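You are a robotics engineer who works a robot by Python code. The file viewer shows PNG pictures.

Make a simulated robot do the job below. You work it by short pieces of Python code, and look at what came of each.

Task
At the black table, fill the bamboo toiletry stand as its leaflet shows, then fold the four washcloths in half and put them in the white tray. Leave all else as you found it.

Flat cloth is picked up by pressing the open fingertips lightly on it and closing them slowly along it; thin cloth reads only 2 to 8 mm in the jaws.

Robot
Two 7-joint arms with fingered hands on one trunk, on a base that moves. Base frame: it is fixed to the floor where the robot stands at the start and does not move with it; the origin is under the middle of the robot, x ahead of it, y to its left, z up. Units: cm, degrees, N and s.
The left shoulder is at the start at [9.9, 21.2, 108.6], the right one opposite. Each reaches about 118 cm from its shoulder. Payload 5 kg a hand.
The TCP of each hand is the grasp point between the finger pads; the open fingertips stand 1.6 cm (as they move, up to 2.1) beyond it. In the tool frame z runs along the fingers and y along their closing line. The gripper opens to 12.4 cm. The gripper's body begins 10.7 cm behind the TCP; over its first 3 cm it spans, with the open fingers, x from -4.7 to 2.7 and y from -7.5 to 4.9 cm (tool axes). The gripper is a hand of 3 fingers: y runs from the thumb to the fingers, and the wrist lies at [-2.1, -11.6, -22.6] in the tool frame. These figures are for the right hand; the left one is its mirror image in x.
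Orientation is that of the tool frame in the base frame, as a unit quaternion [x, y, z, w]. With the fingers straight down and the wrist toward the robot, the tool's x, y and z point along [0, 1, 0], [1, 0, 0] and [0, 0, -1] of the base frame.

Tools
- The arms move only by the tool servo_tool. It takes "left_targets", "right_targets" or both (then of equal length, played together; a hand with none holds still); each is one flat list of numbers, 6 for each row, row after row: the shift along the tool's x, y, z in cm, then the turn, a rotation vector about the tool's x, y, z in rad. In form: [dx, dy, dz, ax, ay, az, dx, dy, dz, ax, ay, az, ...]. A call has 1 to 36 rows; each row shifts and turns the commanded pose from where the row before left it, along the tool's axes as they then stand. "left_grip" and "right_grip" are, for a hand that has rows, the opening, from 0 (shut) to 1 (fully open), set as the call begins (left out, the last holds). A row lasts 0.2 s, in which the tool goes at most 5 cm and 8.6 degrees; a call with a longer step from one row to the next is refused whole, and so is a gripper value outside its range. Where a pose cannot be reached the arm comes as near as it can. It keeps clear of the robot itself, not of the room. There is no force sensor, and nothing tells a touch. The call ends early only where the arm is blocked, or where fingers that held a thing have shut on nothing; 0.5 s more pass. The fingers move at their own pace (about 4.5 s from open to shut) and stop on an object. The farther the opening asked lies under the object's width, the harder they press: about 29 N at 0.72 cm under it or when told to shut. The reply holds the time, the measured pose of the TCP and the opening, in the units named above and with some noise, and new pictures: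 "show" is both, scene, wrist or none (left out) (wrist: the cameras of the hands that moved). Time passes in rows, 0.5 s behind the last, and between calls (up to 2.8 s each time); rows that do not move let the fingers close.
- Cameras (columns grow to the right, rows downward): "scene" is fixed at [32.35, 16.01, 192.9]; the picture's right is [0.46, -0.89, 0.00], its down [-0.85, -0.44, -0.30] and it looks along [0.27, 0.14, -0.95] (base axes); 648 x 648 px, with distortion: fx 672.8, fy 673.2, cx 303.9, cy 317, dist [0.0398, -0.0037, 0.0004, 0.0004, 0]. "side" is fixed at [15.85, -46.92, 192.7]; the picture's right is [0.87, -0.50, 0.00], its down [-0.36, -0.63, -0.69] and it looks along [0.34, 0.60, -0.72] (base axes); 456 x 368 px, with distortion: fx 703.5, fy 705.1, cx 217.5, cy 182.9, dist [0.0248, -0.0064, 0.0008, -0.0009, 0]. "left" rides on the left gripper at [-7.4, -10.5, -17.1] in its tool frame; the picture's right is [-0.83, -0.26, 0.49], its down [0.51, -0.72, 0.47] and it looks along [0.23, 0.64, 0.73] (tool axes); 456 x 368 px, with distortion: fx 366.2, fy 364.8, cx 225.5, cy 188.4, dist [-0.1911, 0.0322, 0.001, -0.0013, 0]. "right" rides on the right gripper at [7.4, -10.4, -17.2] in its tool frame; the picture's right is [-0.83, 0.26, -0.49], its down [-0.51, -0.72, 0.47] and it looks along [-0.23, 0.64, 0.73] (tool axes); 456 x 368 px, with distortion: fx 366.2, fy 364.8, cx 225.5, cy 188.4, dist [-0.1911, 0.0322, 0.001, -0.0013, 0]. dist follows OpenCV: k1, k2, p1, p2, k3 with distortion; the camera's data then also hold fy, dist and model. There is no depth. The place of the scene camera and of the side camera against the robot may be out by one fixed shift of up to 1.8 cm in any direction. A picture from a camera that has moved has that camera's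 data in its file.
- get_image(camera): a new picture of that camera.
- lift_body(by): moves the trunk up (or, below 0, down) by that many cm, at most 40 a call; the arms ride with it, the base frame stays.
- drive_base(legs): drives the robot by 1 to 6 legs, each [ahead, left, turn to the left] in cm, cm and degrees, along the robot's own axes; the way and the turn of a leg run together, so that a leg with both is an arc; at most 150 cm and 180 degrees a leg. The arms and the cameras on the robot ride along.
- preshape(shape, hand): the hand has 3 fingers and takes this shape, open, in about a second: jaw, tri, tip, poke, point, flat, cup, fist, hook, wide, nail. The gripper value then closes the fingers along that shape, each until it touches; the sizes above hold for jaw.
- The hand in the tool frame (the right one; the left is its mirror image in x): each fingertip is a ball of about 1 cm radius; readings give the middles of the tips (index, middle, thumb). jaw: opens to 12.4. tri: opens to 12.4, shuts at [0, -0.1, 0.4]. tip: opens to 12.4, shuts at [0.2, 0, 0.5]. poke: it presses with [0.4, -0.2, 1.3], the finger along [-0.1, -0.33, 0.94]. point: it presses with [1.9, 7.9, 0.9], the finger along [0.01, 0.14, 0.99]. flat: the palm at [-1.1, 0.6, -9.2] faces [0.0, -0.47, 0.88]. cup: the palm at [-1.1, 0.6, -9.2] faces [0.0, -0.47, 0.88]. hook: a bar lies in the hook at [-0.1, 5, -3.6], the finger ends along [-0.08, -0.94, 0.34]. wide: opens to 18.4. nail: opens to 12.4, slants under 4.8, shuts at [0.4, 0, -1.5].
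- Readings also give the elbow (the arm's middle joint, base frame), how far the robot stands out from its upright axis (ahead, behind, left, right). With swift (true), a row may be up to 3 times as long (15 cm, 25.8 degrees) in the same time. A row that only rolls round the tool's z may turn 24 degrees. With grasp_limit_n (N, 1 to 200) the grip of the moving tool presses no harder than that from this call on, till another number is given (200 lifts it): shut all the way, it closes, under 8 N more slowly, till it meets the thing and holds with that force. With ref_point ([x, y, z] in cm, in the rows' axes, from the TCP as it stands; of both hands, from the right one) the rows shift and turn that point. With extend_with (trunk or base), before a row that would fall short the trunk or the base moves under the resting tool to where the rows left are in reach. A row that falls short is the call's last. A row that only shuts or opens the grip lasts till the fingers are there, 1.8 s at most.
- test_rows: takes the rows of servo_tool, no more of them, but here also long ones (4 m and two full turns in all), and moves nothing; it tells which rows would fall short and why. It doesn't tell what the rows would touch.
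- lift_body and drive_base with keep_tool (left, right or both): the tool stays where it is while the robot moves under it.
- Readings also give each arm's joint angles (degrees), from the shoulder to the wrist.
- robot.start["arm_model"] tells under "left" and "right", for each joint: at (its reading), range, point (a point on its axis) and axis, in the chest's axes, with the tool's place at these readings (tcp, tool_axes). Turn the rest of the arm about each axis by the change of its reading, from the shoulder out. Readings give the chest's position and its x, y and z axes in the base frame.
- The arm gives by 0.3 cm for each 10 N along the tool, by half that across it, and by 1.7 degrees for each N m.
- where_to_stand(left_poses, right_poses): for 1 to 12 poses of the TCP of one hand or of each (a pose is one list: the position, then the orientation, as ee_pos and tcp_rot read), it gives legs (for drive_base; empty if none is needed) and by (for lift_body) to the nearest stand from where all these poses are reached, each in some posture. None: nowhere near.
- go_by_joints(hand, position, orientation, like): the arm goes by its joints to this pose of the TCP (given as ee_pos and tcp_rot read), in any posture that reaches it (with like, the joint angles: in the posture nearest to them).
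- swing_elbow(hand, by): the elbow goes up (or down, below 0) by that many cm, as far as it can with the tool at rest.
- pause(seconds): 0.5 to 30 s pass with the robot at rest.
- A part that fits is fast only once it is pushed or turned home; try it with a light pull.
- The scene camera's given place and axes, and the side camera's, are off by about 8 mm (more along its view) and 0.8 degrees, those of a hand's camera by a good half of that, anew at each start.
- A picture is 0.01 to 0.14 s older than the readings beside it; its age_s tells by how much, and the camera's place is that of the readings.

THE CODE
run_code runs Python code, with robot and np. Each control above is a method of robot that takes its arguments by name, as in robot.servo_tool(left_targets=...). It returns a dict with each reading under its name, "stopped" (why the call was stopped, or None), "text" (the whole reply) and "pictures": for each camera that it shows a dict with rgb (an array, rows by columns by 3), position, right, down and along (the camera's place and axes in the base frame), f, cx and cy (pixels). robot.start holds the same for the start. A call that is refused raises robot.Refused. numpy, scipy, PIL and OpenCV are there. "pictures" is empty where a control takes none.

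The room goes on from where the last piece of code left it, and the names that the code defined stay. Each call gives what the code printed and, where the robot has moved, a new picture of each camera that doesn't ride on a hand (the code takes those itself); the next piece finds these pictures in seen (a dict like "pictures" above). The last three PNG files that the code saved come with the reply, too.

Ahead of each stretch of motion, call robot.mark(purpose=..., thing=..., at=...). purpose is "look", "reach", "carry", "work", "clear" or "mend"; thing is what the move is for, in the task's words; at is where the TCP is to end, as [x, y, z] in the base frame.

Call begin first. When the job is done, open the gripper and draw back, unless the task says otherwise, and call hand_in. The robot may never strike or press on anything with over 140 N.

Request:
begin()

```text
The code runs in /workdir/runs/start0.
time: 0.0
left_ee_pos: [60.7, 56.86, 103.02]
left_tcp_rot: [0.707, 0.707, 0.004, 0.002]
left_gripper_width: 12.36
left_shape: jaw
left_fingertips: [[-0.93, 7.07, 0.38], [1.59, 7.15, 0.46], [0.04, -7.26, 0.32]]
left_joint angles: [47.2, 74.3, 24.5, 113.0, 75.9, -93.0, 15.8]
left_elbow: [15.3, 67.59, 97.99]
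right_ee_pos: [67.65, -1.18, 106.72]
right_tcp_rot: [0.709, 0.705, -0.001, -0.002]
right_gripper_width: 12.36
right_shape: jaw
right_fingertips: [[0.91, 7.08, 0.41], [-1.67, 7.21, 0.51], [-0.03, -7.18, 0.15]]
right_joint angles: [141.0, 35.4, -79.3, 117.9, 73.0, -96.2, 80.2]
right_elbow: [49.4, -46.0, 119.7]
trunk travel left (down, up): [-27.5, 28.9]
robot x, y, heading: [0.5, -0.15, 0.1]
stands out: [77.0, 30.0, 76.0, 54.0]
chest position: [8.3, -0.0, 109.8]
chest axes: [[0.8073, -0.0001, -0.5902], [0.0001, 1.0, 0.0], [0.5902, -0.0001, 0.8073]]
at 0 s; pictures: scene, side
```

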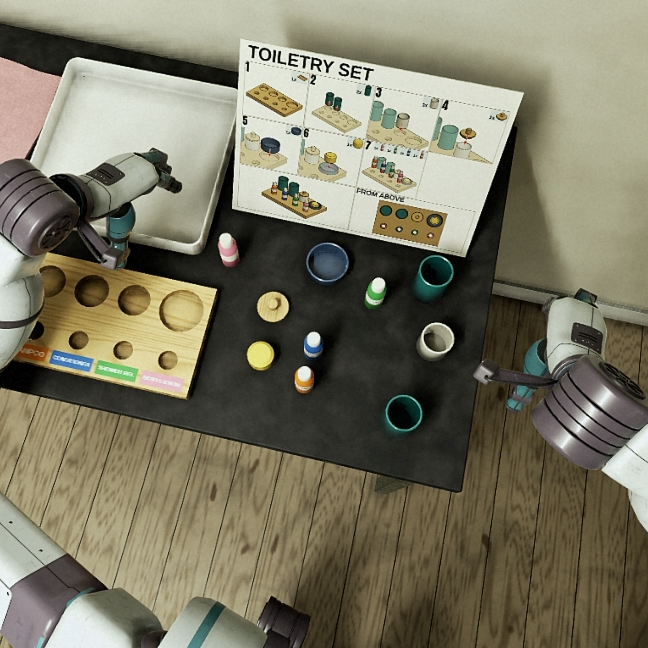

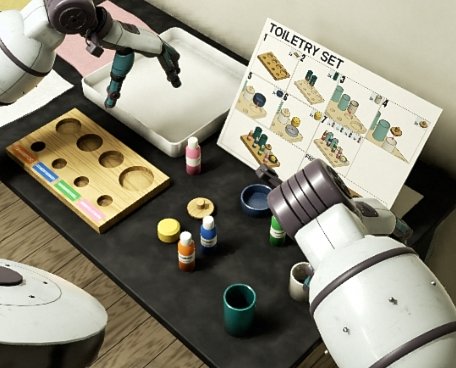

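```python
import numpy as np, cv2, json
from PIL import Image
print(robot.start.keys())
for k,v in robot.start.items():
    if k not in('pictures','text'): print(k, v)
P=robot.start['pictures']
for c in P:
    print(c,{k:(v if k!='rgb' else v.shape) for k,v in P[c].items()})
def crop(im,x0,y0,x1,y1,s,name):
    a=Image.fromarray(im[y0:y1,x0:x1]).resize((int((x1-x0)*s),int((y1-y0)*s)),Image.LANCZOS); a.save(name)
crop(P['scene']['rgb'],225,30,535,265,4,'a.png')
for c in ['left','right']:
    r=robot.get_image(camera=c)
    print(r.keys())
    Image.fromarray(r['pictures'][c]['rgb']).resize((912,736),Image.LANCZOS).save(c+'.png')
```

```text
dict_keys(['stopped', 'text', 'time', 'left_ee_pos', 'left_tcp_rot', 'left_gripper_width', 'left_shape', 'left_fingertips', 'left_joint angles', 'left_elbow', 'right_ee_pos', 'right_tcp_rot', 'right_gripper_width', 'right_shape', 'right_fingertips', 'right_joint angles', 'right_elbow', 'trunk travel left (down, up)', 'robot x, y, heading', 'stands out', 'chest position', 'chest axes', 'pictures', 'arm_model'])
stopped None
time 0.0
left_ee_pos [60.7, 56.86, 103.02]
left_tcp_rot [0.707, 0.707, 0.004, 0.002]
left_gripper_width 12.36
left_shape jaw
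left_fingertips [[-0.93, 7.07, 0.38], [1.59, 7.15, 0.46], [0.04, -7.26, 0.32]]
left_joint angles [47.2, 74.3, 24.5, 113.0, 75.9, -93.0, 15.8]
left_elbow [15.3, 67.59, 97.99]
right_ee_pos [67.65, -1.18, 106.72]
right_tcp_rot [0.709, 0.705, -0.001, -0.002]
right_gripper_width 12.36
right_shape jaw
right_fingertips [[0.91, 7.08, 0.41], [-1.67, 7.21, 0.51], [-0.03, -7.18, 0.15]]
right_joint angles [141.0, 35.4, -79.3, 117.9, 73.0, -96.2, 80.2]
right_elbow [49.4, -46.0, 119.7]
trunk travel left (down, up) [-27.5, 28.9]
robot x, y, heading [0.5, -0.15, 0.1]
stands out [77.0, 30.0, 76.0, 54.0]
chest position [8.3, -0.0, 109.8]
chest axes [[0.8073, -0.0001, -0.5902], [0.0001, 1.0, 0.0], [0.5902, -0.0001, 0.8073]]
arm_model {'left': {'at': [47.2, 74.33, 24.54, 113.01, 75.87, -92.96, 15.75], 'range': [[-66.0, 170.0], [-23.0, 147.0], [-147.0, 147.0], [2.0, 144.0], [-164.0, 164.0], [-115.0, 115.0], [-172.0, 172.0]], 'point': [[2.0, 12.79, 0.0], [2.0, 21.17, 0.0], [4.84, 34.99, -2.63], [12.64, 67.64, -5.4], [16.88, 67.12, 8.54], [23.53, 58.92, 36.65], [28.81, 58.94, 35.1]], 'axis': [[0.0, -1.0, 0.0], [0.6794, 0.0, 0.7338], [-0.1981, -0.9629, 0.1835], [0.9249, -0.2456, -0.2904], [-0.2214, 0.2731, -0.9362], [-0.0741, -0.9619, -0.2631], [-0.9596, -0.003, 0.2813]], 'slides': [False, False, False, False, False, False, False], 'tcp': [46.29, 56.87, 25.47], 'tool_axes': [[-0.0023, 1.0, 0.0026], [0.8022, 0.0003, 0.5971], [0.5971, 0.0035, -0.8022]]}, 'right': {'at': [140.98, 35.41, -79.32, 117.88, 73.04, -96.19, 80.18], 'range': [[-66.0, 170.0], [-23.0, 147.0], [-147.0, 147.0], [2.0, 144.0], [-164.0, 164.0], [-115.0, 115.0], [-172.0, 172.0]], 'point': [[2.0, -12.8, 0.0], [2.0, -21.17, 0.0], [9.36, -29.49, 9.09], [27.32, -46.02, 32.3], [28.6, -32.68, 38.05], [27.09, -3.28, 43.99], [32.35, -3.29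, 42.39]], 'axis': [[0.0, -1.0, 0.0], [0.7769, 0.0, -0.6296], [0.5132, -0.5794, 0.6332], [-0.831, -0.151, 0.5353], [-0.0503, 0.9789, 0.1981], [0.2875, -0.1757, 0.9415], [0.9563, -0.0019, -0.2923]], 'slides': [False, False, False, False, False, False, False], 'tcp': [49.72, -1.17, 32.57], 'tool_axes': [[0.0033, 1.0, 0.0044], [0.809, -0.0052, 0.5878], [0.5878, 0.0016, -0.809]]}}
scene {'position': array([ 32.35,  16.01, 192.9 ]), 'right': array([ 0.4597, -0.8881,  0.    ]), 'down': array([-0.8471, -0.4385, -0.3004]), 'along': array([ 0.2668,  0.1381, -0.9538]), 'f': 672.8, 'cx': 303.9, 'cy': 317.0, 'fy': 673.2, 'dist': array([ 0.0398, -0.0037,  0.0004,  0.0004,  0.    ]), 'model': 'radial', 'age_s': 0.046, 'rgb': (648, 648, 3)}
right {'position': array([ 57.24,   6.22, 124.  ]), 'right': array([ 0.2585, -0.832 ,  0.4908]), 'down': array([-0.7251, -0.5029, -0.4704]), 'along': array([ 0.6383, -0.2344, -0.7332]), 'f': 366.2, 'cx': 225.5, 'cy': 188.4, 'fy': 364.8, 'dist': array([-0.1911,  0.0322,  0.001 , -0.0013,  0.    ]), 'model': 'radial', 'age_s': 0.024, 'rgb': (368, 456, 3)}
left {'position': array([ 49.99,  49.37, 120.02]), 'right': array([-0.2569, -0.8287, -0.4972]), 'down': array([-0.7172,  0.5084, -0.4767]), 'along': array([ 0.6478,  0.2341, -0.725 ]), 'f': 366.2, 'cx': 225.5, 'cy': 188.4, 'fy': 364.8, 'dist': array([-0.1911,  0.0322,  0.001 , -0.0013,  0.    ]), 'model': 'radial', 'age_s': 0.033, 'rgb': (368, 456, 3)}
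side {'position': array([ 15.85, -46.92, 192.7 ]), 'right': array([ 0.8686, -0.4956,  0.    ]), 'down': array([-0.3568, -0.6252, -0.6941]), 'along': array([ 0.344 ,  0.6029, -0.7199]), 'f': 703.5, 'cx': 217.5, 'cy': 182.9, 'fy': 705.1, 'dist': array([ 0.0248, -0.0064,  0.0008, -0.0009,  0.    ]), 'model': 'radial', 'age_s': 0.042, 'rgb': (368, 456, 3)}
dict_keys(['stopped', 'text', 'taken', 'pictures'])
dict_keys(['stopped', 'text', 'taken', 'pictures'])
at 0 s; pictures: a.png, left.png, right.png
```

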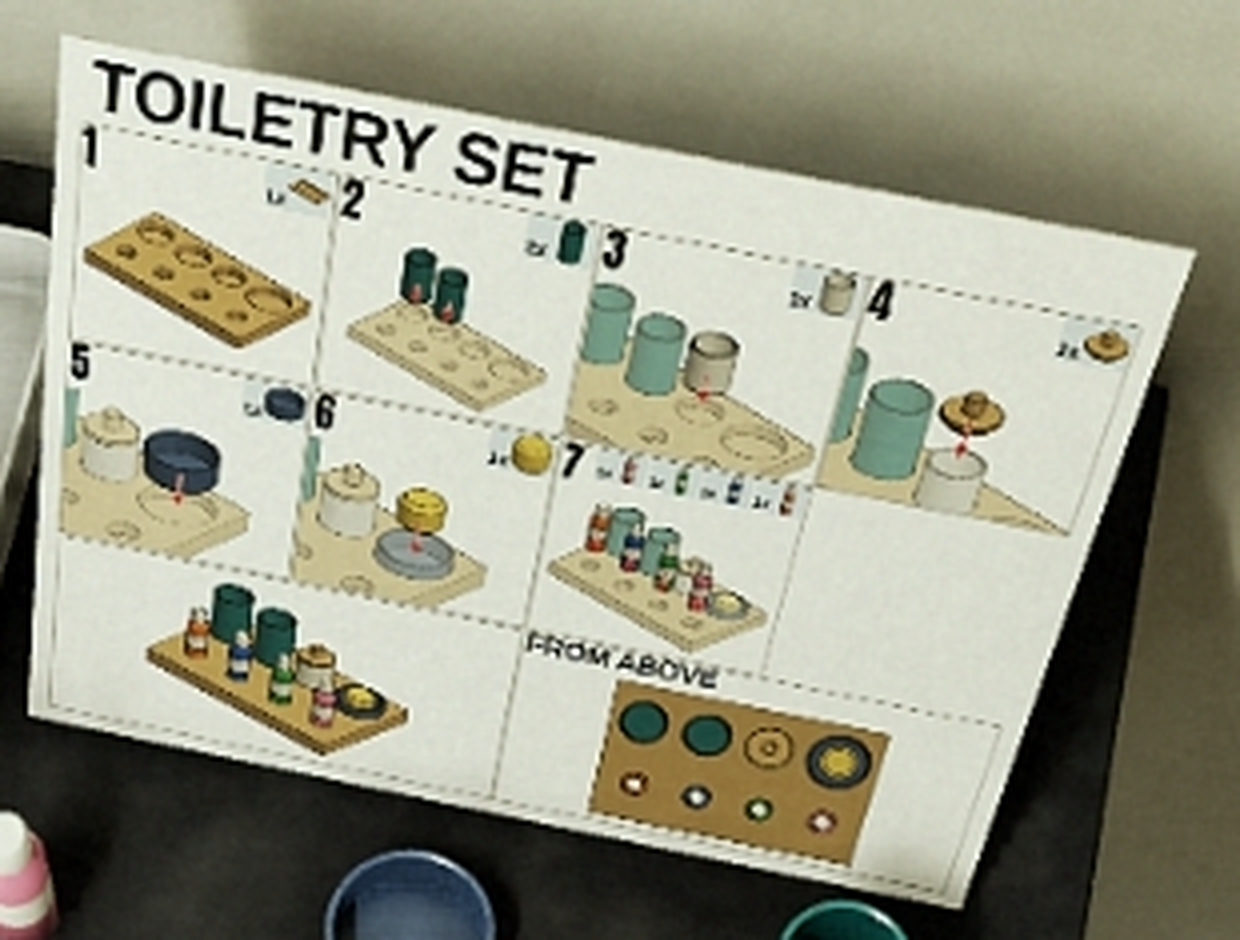

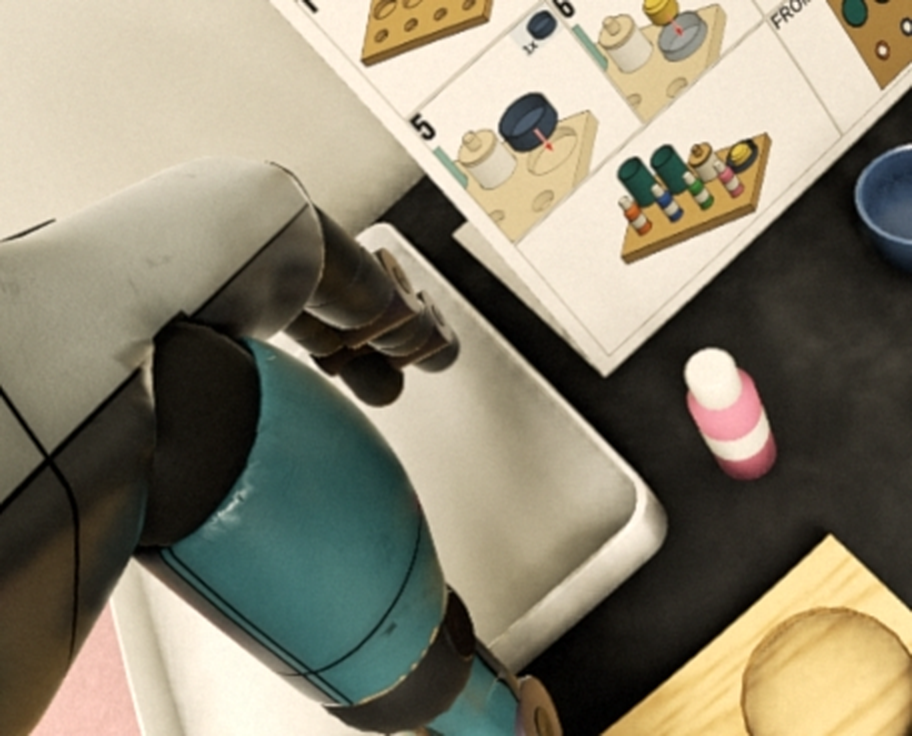

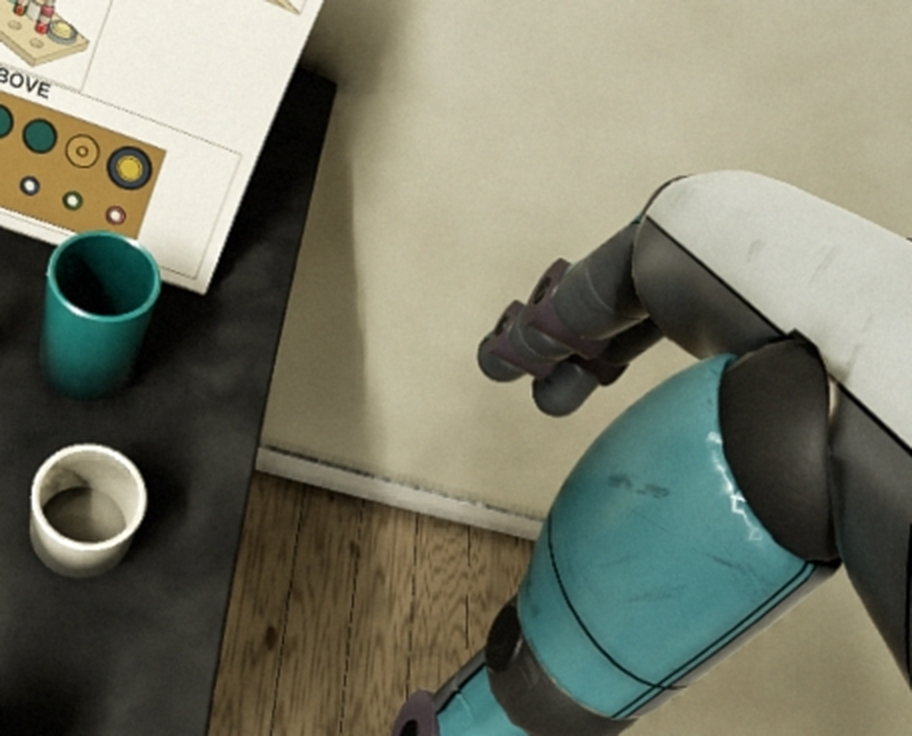

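```python
from scipy.spatial.transform import Rotation as R
from scipy.optimize import least_squares
def shot(c,n=4):
    ims=[];p=None
    for i in range(n):
        p=robot.get_image(camera=c)['pictures'][c]; ims.append(p['rgb'].astype(float))
    p=dict(p); p['rgb']=np.clip(np.mean(ims,0)+.5,0,255).astype(np.uint8); return p
def Kof(p): return np.array([[p['f'],0,p['cx']],[0,p['fy'],p['cy']],[0,0,1.]])
def Rof(p):
    M=np.array([p['right'],p['down'],p['along']],float).T
    U,_,V=np.linalg.svd(M); return U@V
def ray(p,uv):
    n=cv2.undistortPointsIter(np.array(uv,float).reshape(-1,1,2),Kof(p),np.array(p['dist'],float),None,None,(3,50,1e-9)).reshape(-1,2)
    d=np.c_[n,np.ones(len(n))]@Rof(p).T
    return d/np.linalg.norm(d,axis=1,keepdims=True)
def onz(p,uv,z):
    d=ray(p,uv); o=np.array(p['position']); t=(z-o[2])/d[:,2]
    return (o+d*t[:,None]).squeeze()
def proj(p,X):
    X=np.array(X,float).reshape(-1,3); c=(X-p['position'])@Rof(p)
    uv,_=cv2.projectPoints(c,np.zeros(3),np.zeros(3),Kof(p),np.array(p['dist'],float)); return uv.reshape(-1,2).squeeze()
def tri(obs):
    A=np.zeros((3,3));b=np.zeros(3)
    for p,uv in obs:
        d=ray(p,uv)[0];M=np.eye(3)-np.outer(d,d);A+=M;b+=M@p['position']
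    X=np.linalg.solve(A,b)
    return X,[np.round(proj(p,X)-uv,1) for p,uv in obs]
from PIL import ImageDraw
def zoom(p,x0,y0,x1,y1,s,name,pts=None,gamma=1.0,step=None,lines=None):
    im=p['rgb'] if isinstance(p,dict) else p
    im=(255*(im/255.)**gamma).astype(np.uint8)
    a=Image.fromarray(im).crop((x0,y0,x1,y1)).resize((int((x1-x0)*s),int((y1-y0)*s)),Image.BICUBIC)
    d=ImageDraw.Draw(a)
    step=step or (10 if s>=5 else 20 if s>=2.5 else 50)
    for x in range((x0//step+1)*step,x1,step):
        X=(x+.5-x0)*s; d.line([X,0,X,8],fill=(255,0,0)); d.text((X+2,8),str(x),fill=(255,60,60))
    for y in range((y0//step+1)*step,y1,step):
        Y=(y+.5-y0)*s; d.line([0,Y,8,Y],fill=(255,0,0)); d.text((10,Y-5),str(y),fill=(255,60,60))
    if pts is not None:
        for u,v in np.array(pts).reshape(-1,2):
            X=(u+.5-x0)*s;Y=(v+.5-y0)*s; d.ellipse([X-1.5,Y-1.5,X+1.5,Y+1.5],fill=(255,0,255))
    if lines is not None:
        for L in lines:
            L=np.array(L); d.line([((u+.5-x0)*s,(v+.5-y0)*s) for u,v in L],fill=(255,0,255))
    a.save(name)
S0={c:shot(c,6) for c in ['scene','side','left','right']}
zoom(S0['scene'],0,220,240,420,5,'a.png',gamma=.8)
zoom(S0['scene'],200,220,500,500,4,'b.png',gamma=.7)
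zoom(S0['side'],0,0,456,368,3,'c.png',gamma=.8)
```

```text
at 0 s; pictures: a.png, b.png, c.png
```

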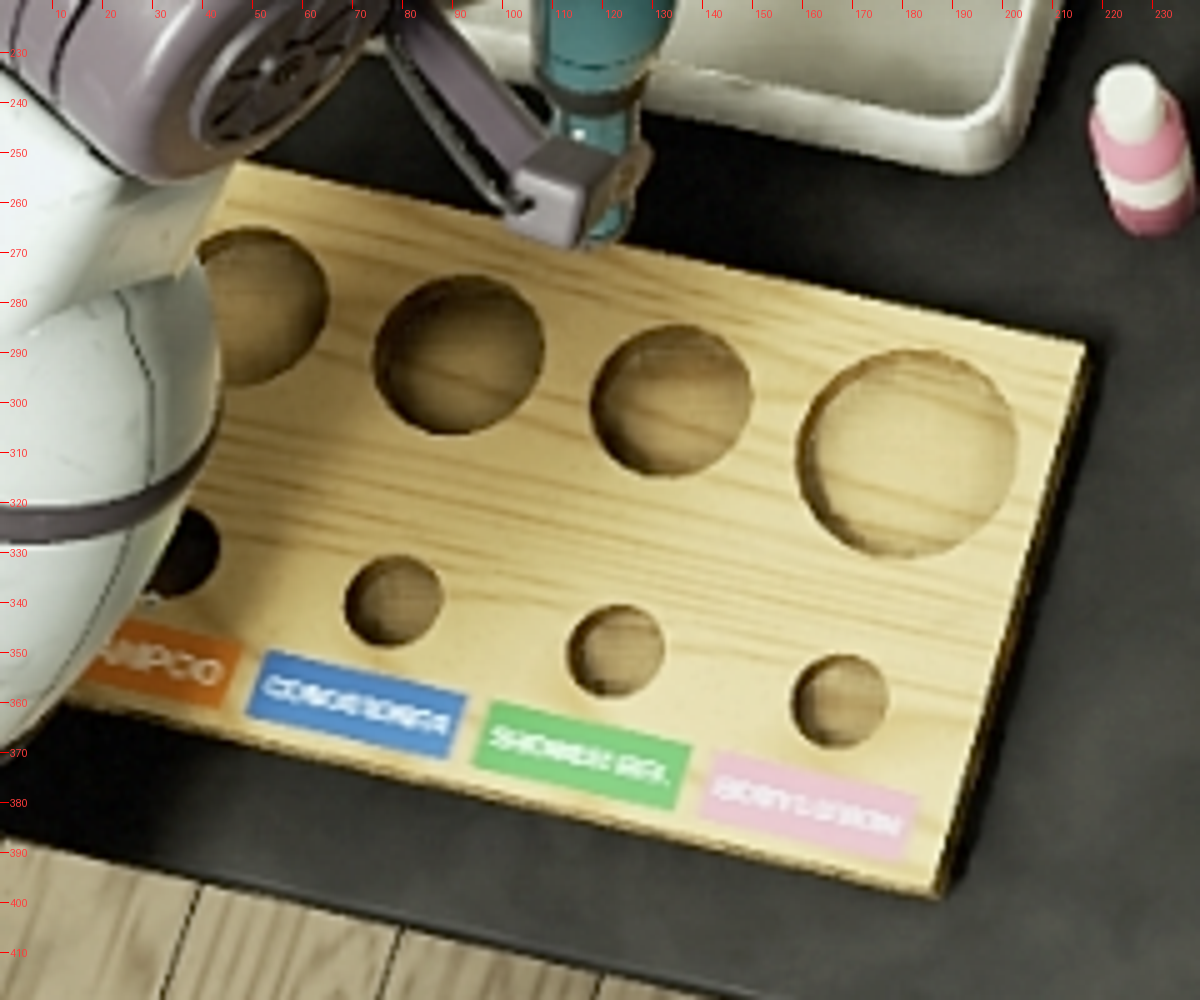

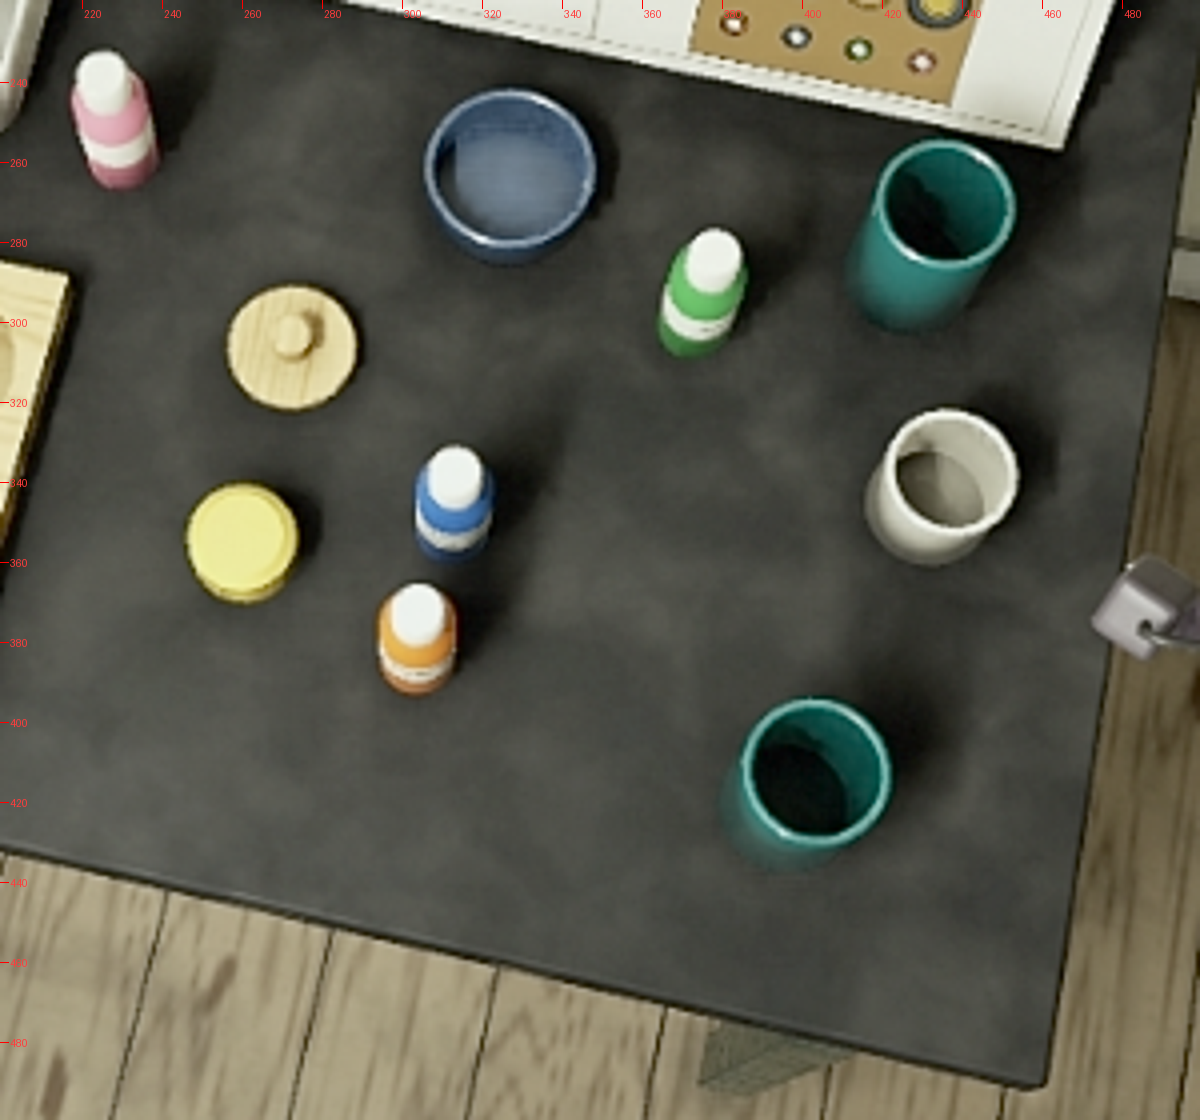

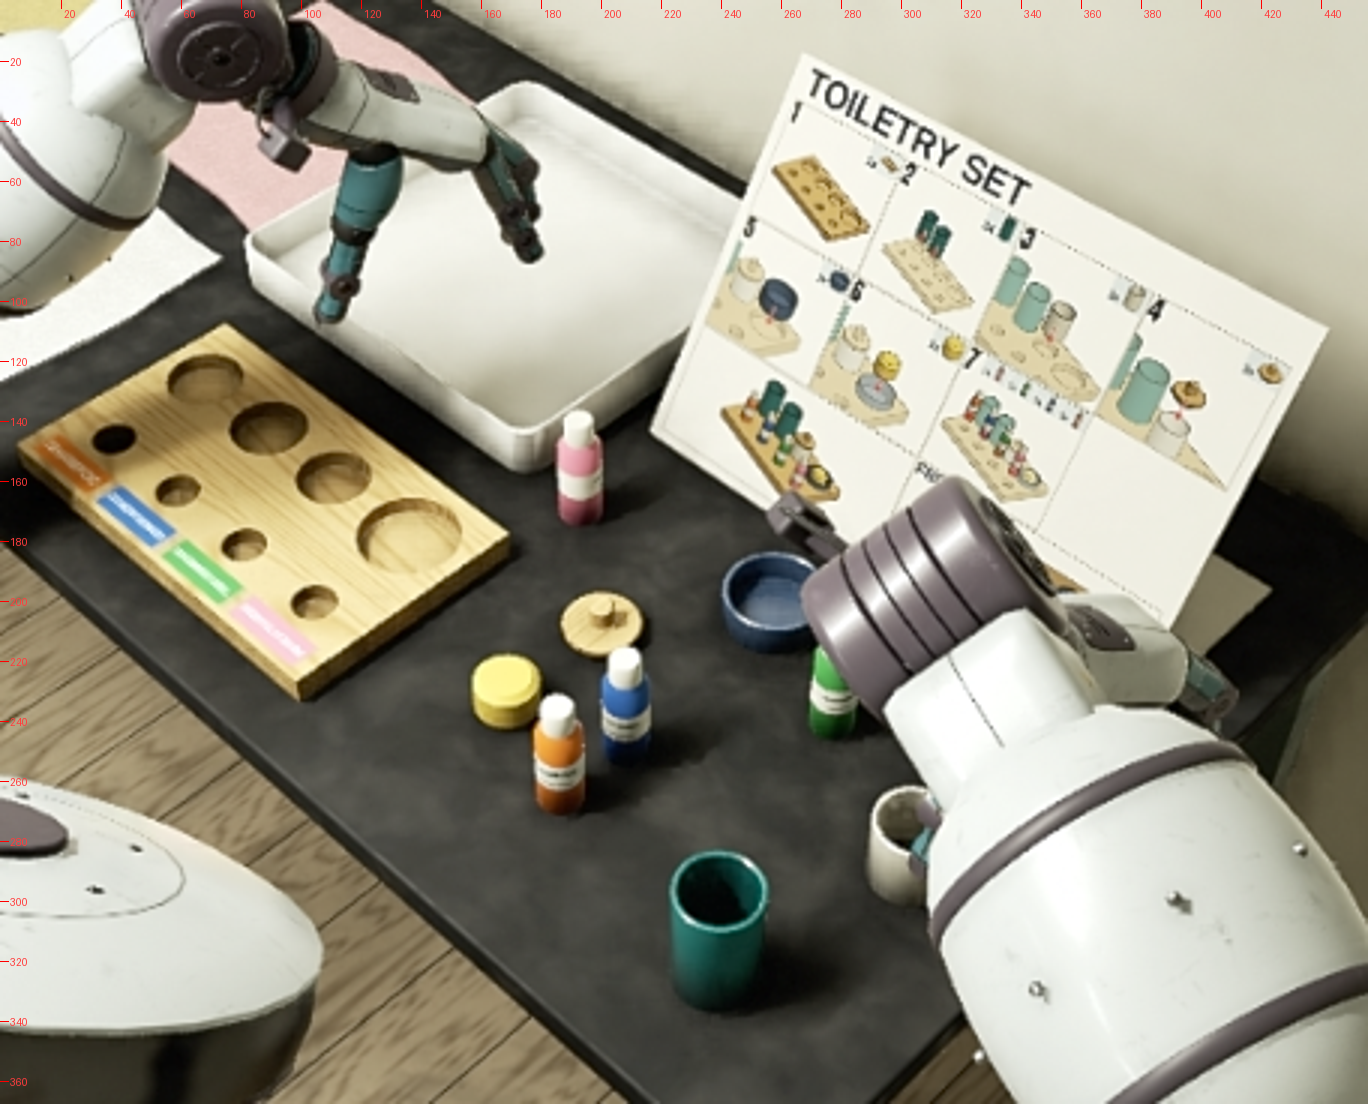

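```python
zoom(S0['left'],0,0,456,368,3,'a.png',gamma=.8)
zoom(S0['right'],0,0,456,368,3,'b.png',gamma=.8)
zoom(S0['scene'],0,0,648,648,2,'c.png',gamma=.8)
def zc(x0,y0,s,X,Y): return np.array([x0+X/s-.5,y0+Y/s-.5])
sc,sd=S0['scene'],S0['side']
pairs={'standFR':(zc(0,220,5,1087,345),zc(0,0,3,510,535)),
'standNR':(zc(0,220,5,938,888),zc(0,0,3,299,681)),
'h2':(zc(0,220,5,459,355),zc(0,0,3,268,427)),
'h3':(zc(0,220,5,672,401),zc(0,0,3,333,477)),
'h4':(zc(0,220,5,908,454),zc(0,0,3,409,536)),
'b2':(zc(0,220,5,393,601),zc(0,0,3,178,491)),
'b3':(zc(0,220,5,616,650),zc(0,0,3,243,545)),
'b4':(zc(0,220,5,840,701),zc(0,0,3,314,602)),
'cupA':(zc(200,220,4,816,771),zc(0,0,3,719,890)),
'soap':(zc(200,220,4,242,537),zc(0,0,3,506,677)),
'orange':(zc(200,220,4,419,609),zc(0,0,3,558,708)),
'blue':(zc(200,220,4,456,471),zc(0,0,3,624,659)),
'pink':(zc(200,220,4,103,74),zc(0,0,3,578,421)),
'leafTL':(zc(225,30,4,62,35),zc(0,0,3,804,52)),
'leafTR':(zc(225,30,4,1196,251),zc(0,0,3,1329,328)),
'leafBL':(zc(225,30,4,28,714),zc(0,0,3,650,430)),
}
for k,(a,b) in pairs.items():
    X,e=tri([(sc,a),(sd,b)]); print(k,X.round(1),e)
```

```text
standFR [58.4 46.2 88.9] [array([-3.2,  3.8]), array([ 3.7, -1.3])]
standNR [40.7 41.6 88.3] [array([-3.5,  3.8]), array([ 4., -1.])]
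h2 [48.4 64.1 89.2] [array([-4.8,  5. ]), array([ 5. , -1.2])]
h3 [50.3 57.2 89.1] [array([-4.3,  4.7]), array([ 4.7, -1.3])]
h4 [52.4 49.5 88.8] [array([-3.7,  4.1]), array([ 4.2, -1.2])]
b2 [40.5 61.8 88.4] [array([-4.9,  4.9]), array([ 5.1, -1. ])]
b3 [42.4 54.6 88.5] [array([-4.6,  4.8]), array([ 5. , -1.1])]
b4 [44.4 47.3 88.4] [array([-3.8,  4.2]), array([ 4.3, -1.1])]
cupA [53.3 10.7 94.4] [array([-1.5,  1.8]), array([ 1.9, -0.7])]
soap [52.1 34.5 89.3] [array([-2.7,  3.1]), array([ 3.2, -1. ])]
orange [51.6 26.3 94.9] [array([-2.5,  2.9]), array([ 3., -1.])]
blue [56.9 27.5 95.3] [array([-2.6,  3.1]), array([ 3.1, -1.2])]
pink [64.4 47.  96.1] [array([-3.3,  4.1]), array([ 3.8, -1.5])]
leafTL [ 85.7  54.1 114.3] [array([-2.6,  4.3]), array([ 2.9, -1.9])]
leafTR [ 96.9  15.7 113.4] [array([-1. ,  1.3]), array([ 1. , -0.7])]
leafBL [72.5 51.3 88.2] [array([-3. ,  3.9]), array([ 3.5, -1.5])]
at 0 s; pictures: a.png, b.png, c.png
```

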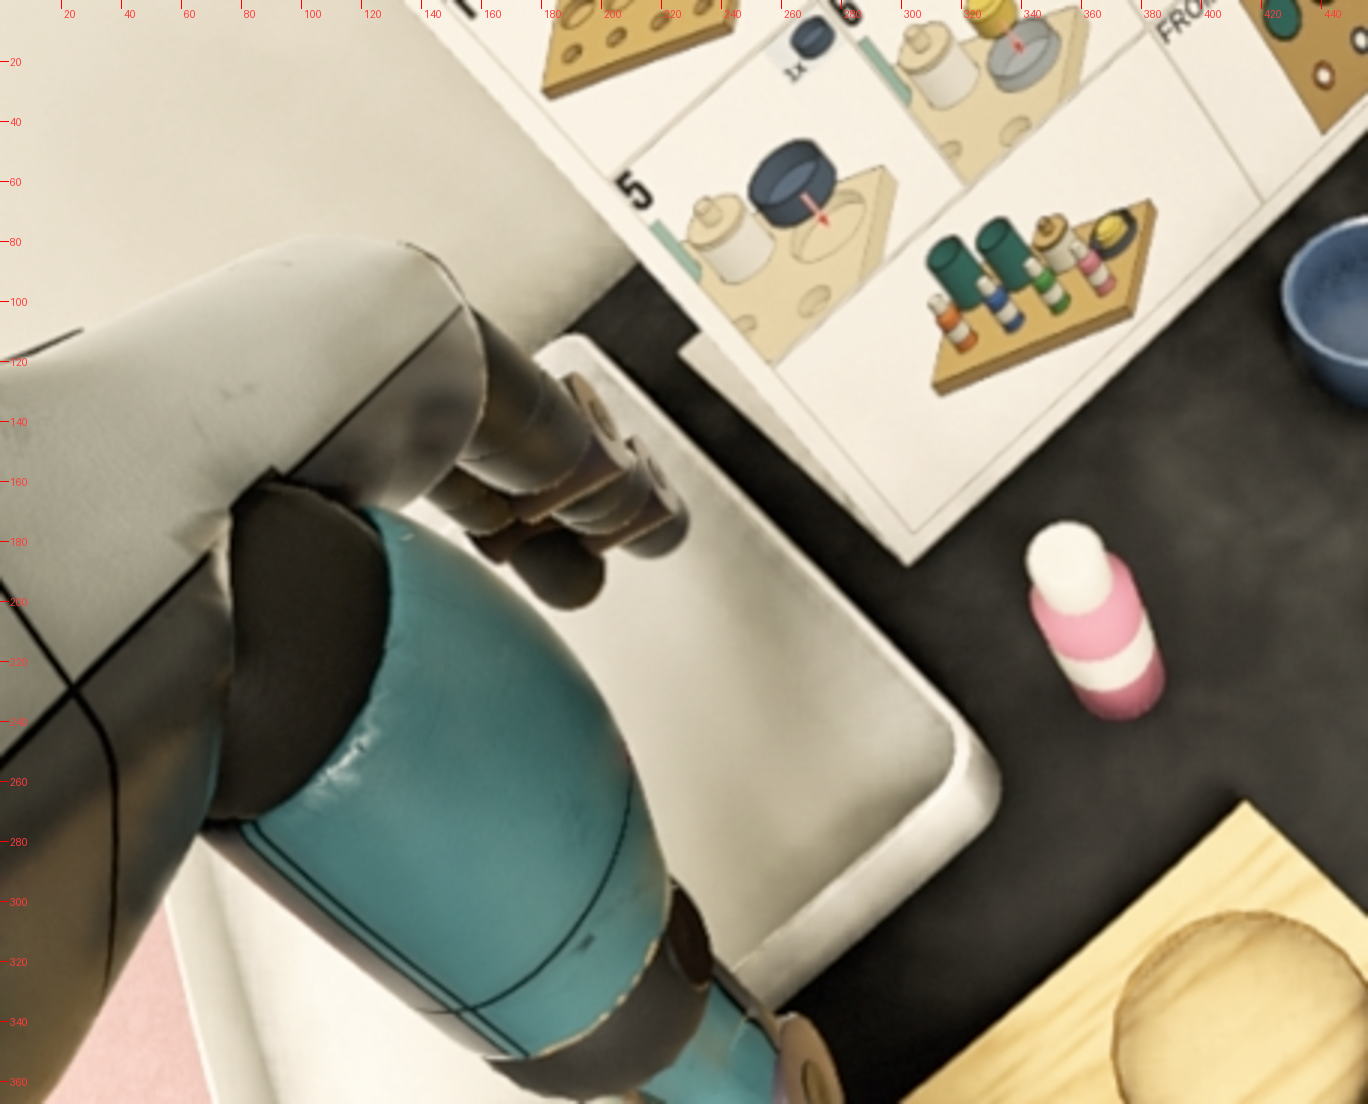

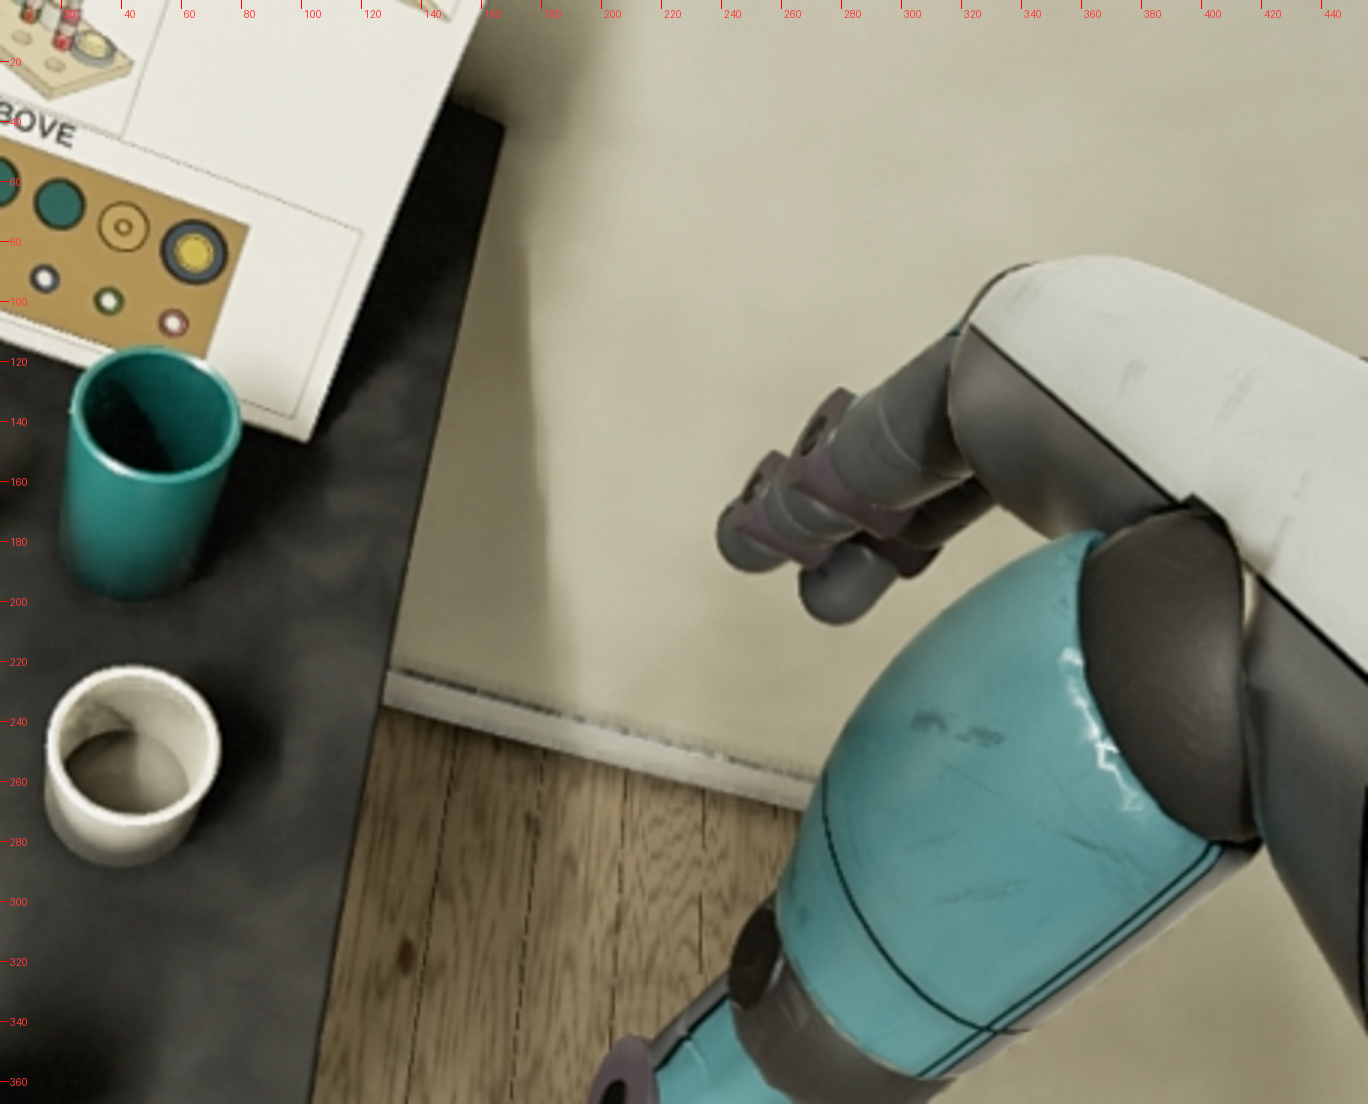

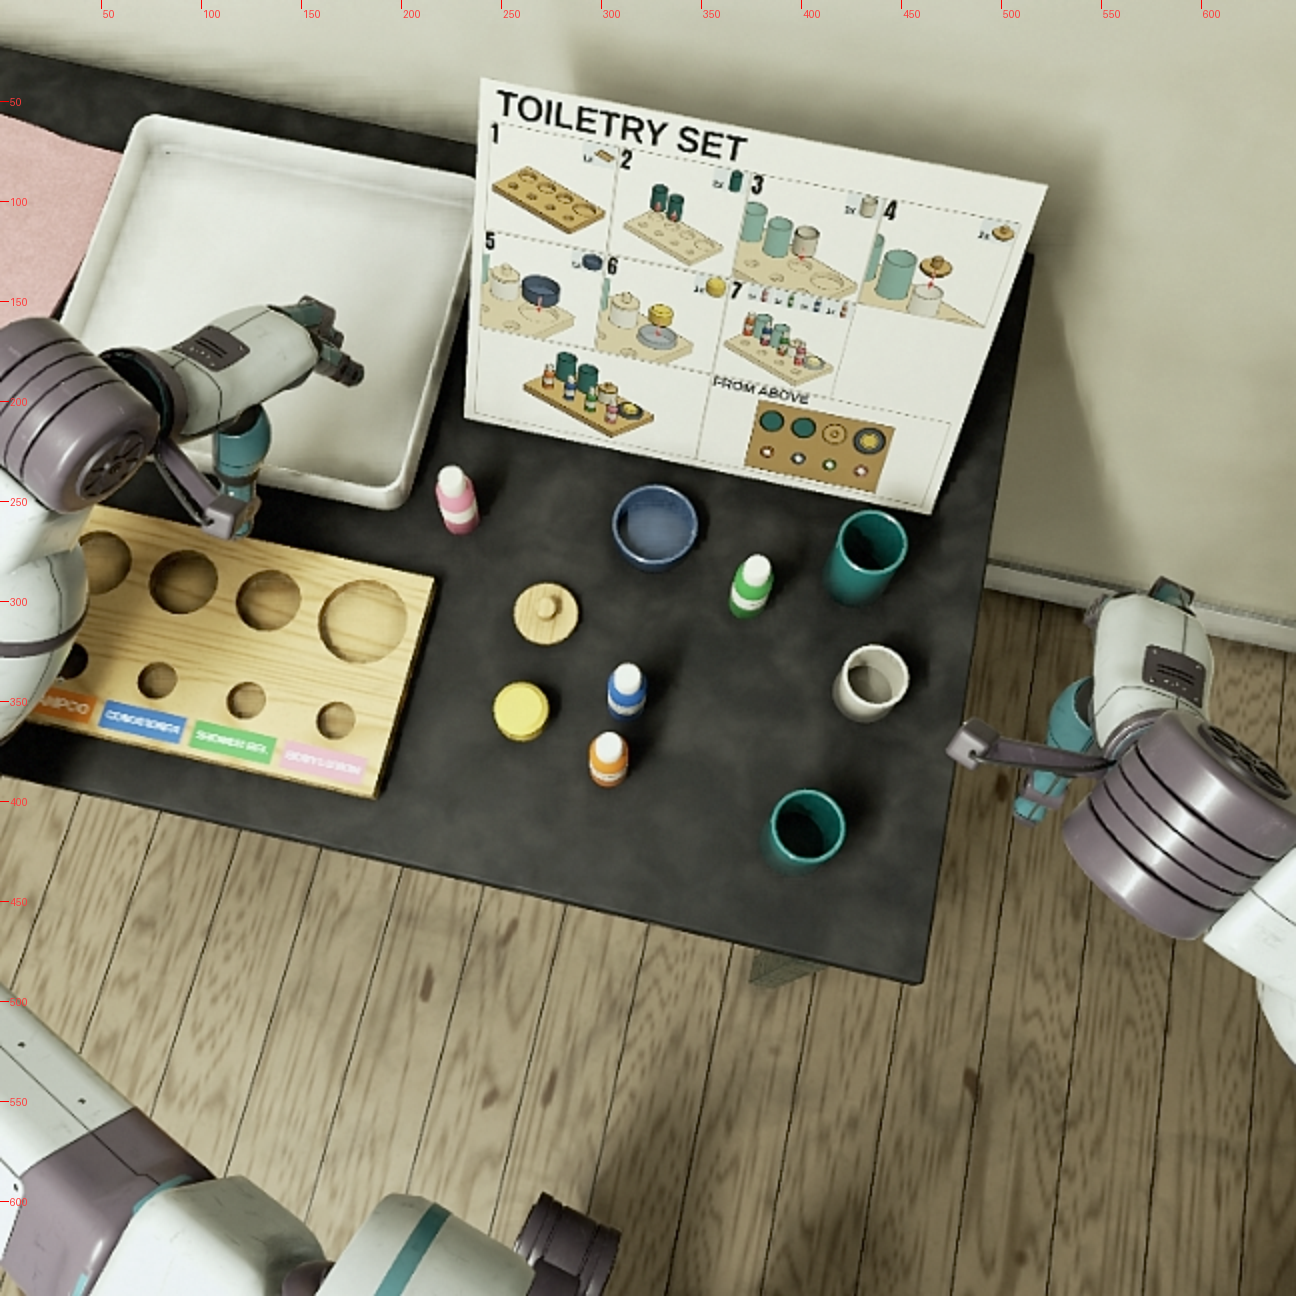

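```python
def pose(r,h): return np.array(r[h+'_ee_pos'],float), R.from_quat(r[h+'_tcp_rot'])
def tipsW(r,h):
    p,q=pose(r,h); return p+q.apply(np.array(r[h+'_fingertips']))
st=robot.start
def montage(items,name,cols=3,sz=420):
    # items: (p,u,v,half,pts)
    rows=(len(items)+cols-1)//cols
    M=Image.new('RGB',(cols*sz,rows*sz))
    for i,it in enumerate(items):
        p,u,v,hf=it[:4]; pts=it[4] if len(it)>4 else None; lines=it[5] if len(it)>5 else None
        u=int(round(u));v=int(round(v))
        zoom(p,u-hf,v-hf,u+hf,v+hf,sz/(2*hf),'_t.png',pts=pts,gamma=.75,step=10 if hf>12 else 5,lines=lines)
        M.paste(Image.open('_t.png'),((i%cols)*sz,(i//cols)*sz))
    M.save(name)
    import os; os.remove('_t.png')
L=tipsW(st,'left');Rr=tipsW(st,'right')
for c in S0: print(c,proj(S0[c],L).round(1).tolist(),proj(S0[c],Rr).round(1).tolist())
montage([(sc,172,183,21,proj(sc,L)),(sc,120,260,21,proj(sc,L)),(sc,516,400,21,proj(sc,Rr)),(sd,110,98,21,proj(sd,L)),(sd,172,78,21,proj(sd,L)),(S0['left'],204,180,30,proj(S0['left'],L)),(S0['right'],266,186,30,proj(S0['right'],Rr))],'a.png')
```

```text
scene [[175.9, 180.6], [161.7, 173.5], [119.4, 256.8]] [[554.7, 296.9], [572.9, 304.7], [521.8, 391.6]]
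side [[188.9, 83.6], [183.5, 77.2], [123.2, 103.4]] [[396.2, 245.7], [407.5, 257.2], [325.4, 285.4]]
left [[205.6, 171.9], [177.4, 189.7], [256.7, 387.3]] [[5800.6, -4673.7], [8675.4, -7075.3], [1822981.0, -1061290.2]]
right [[-28605.9, -13026.6], [-46446.2, -21499.9], [-1235246301.0, -290994123.7]] [[243.4, 173.3], [272.2, 191.1], [192.9, 386.5]]
at 0 s; pictures: a.png
```

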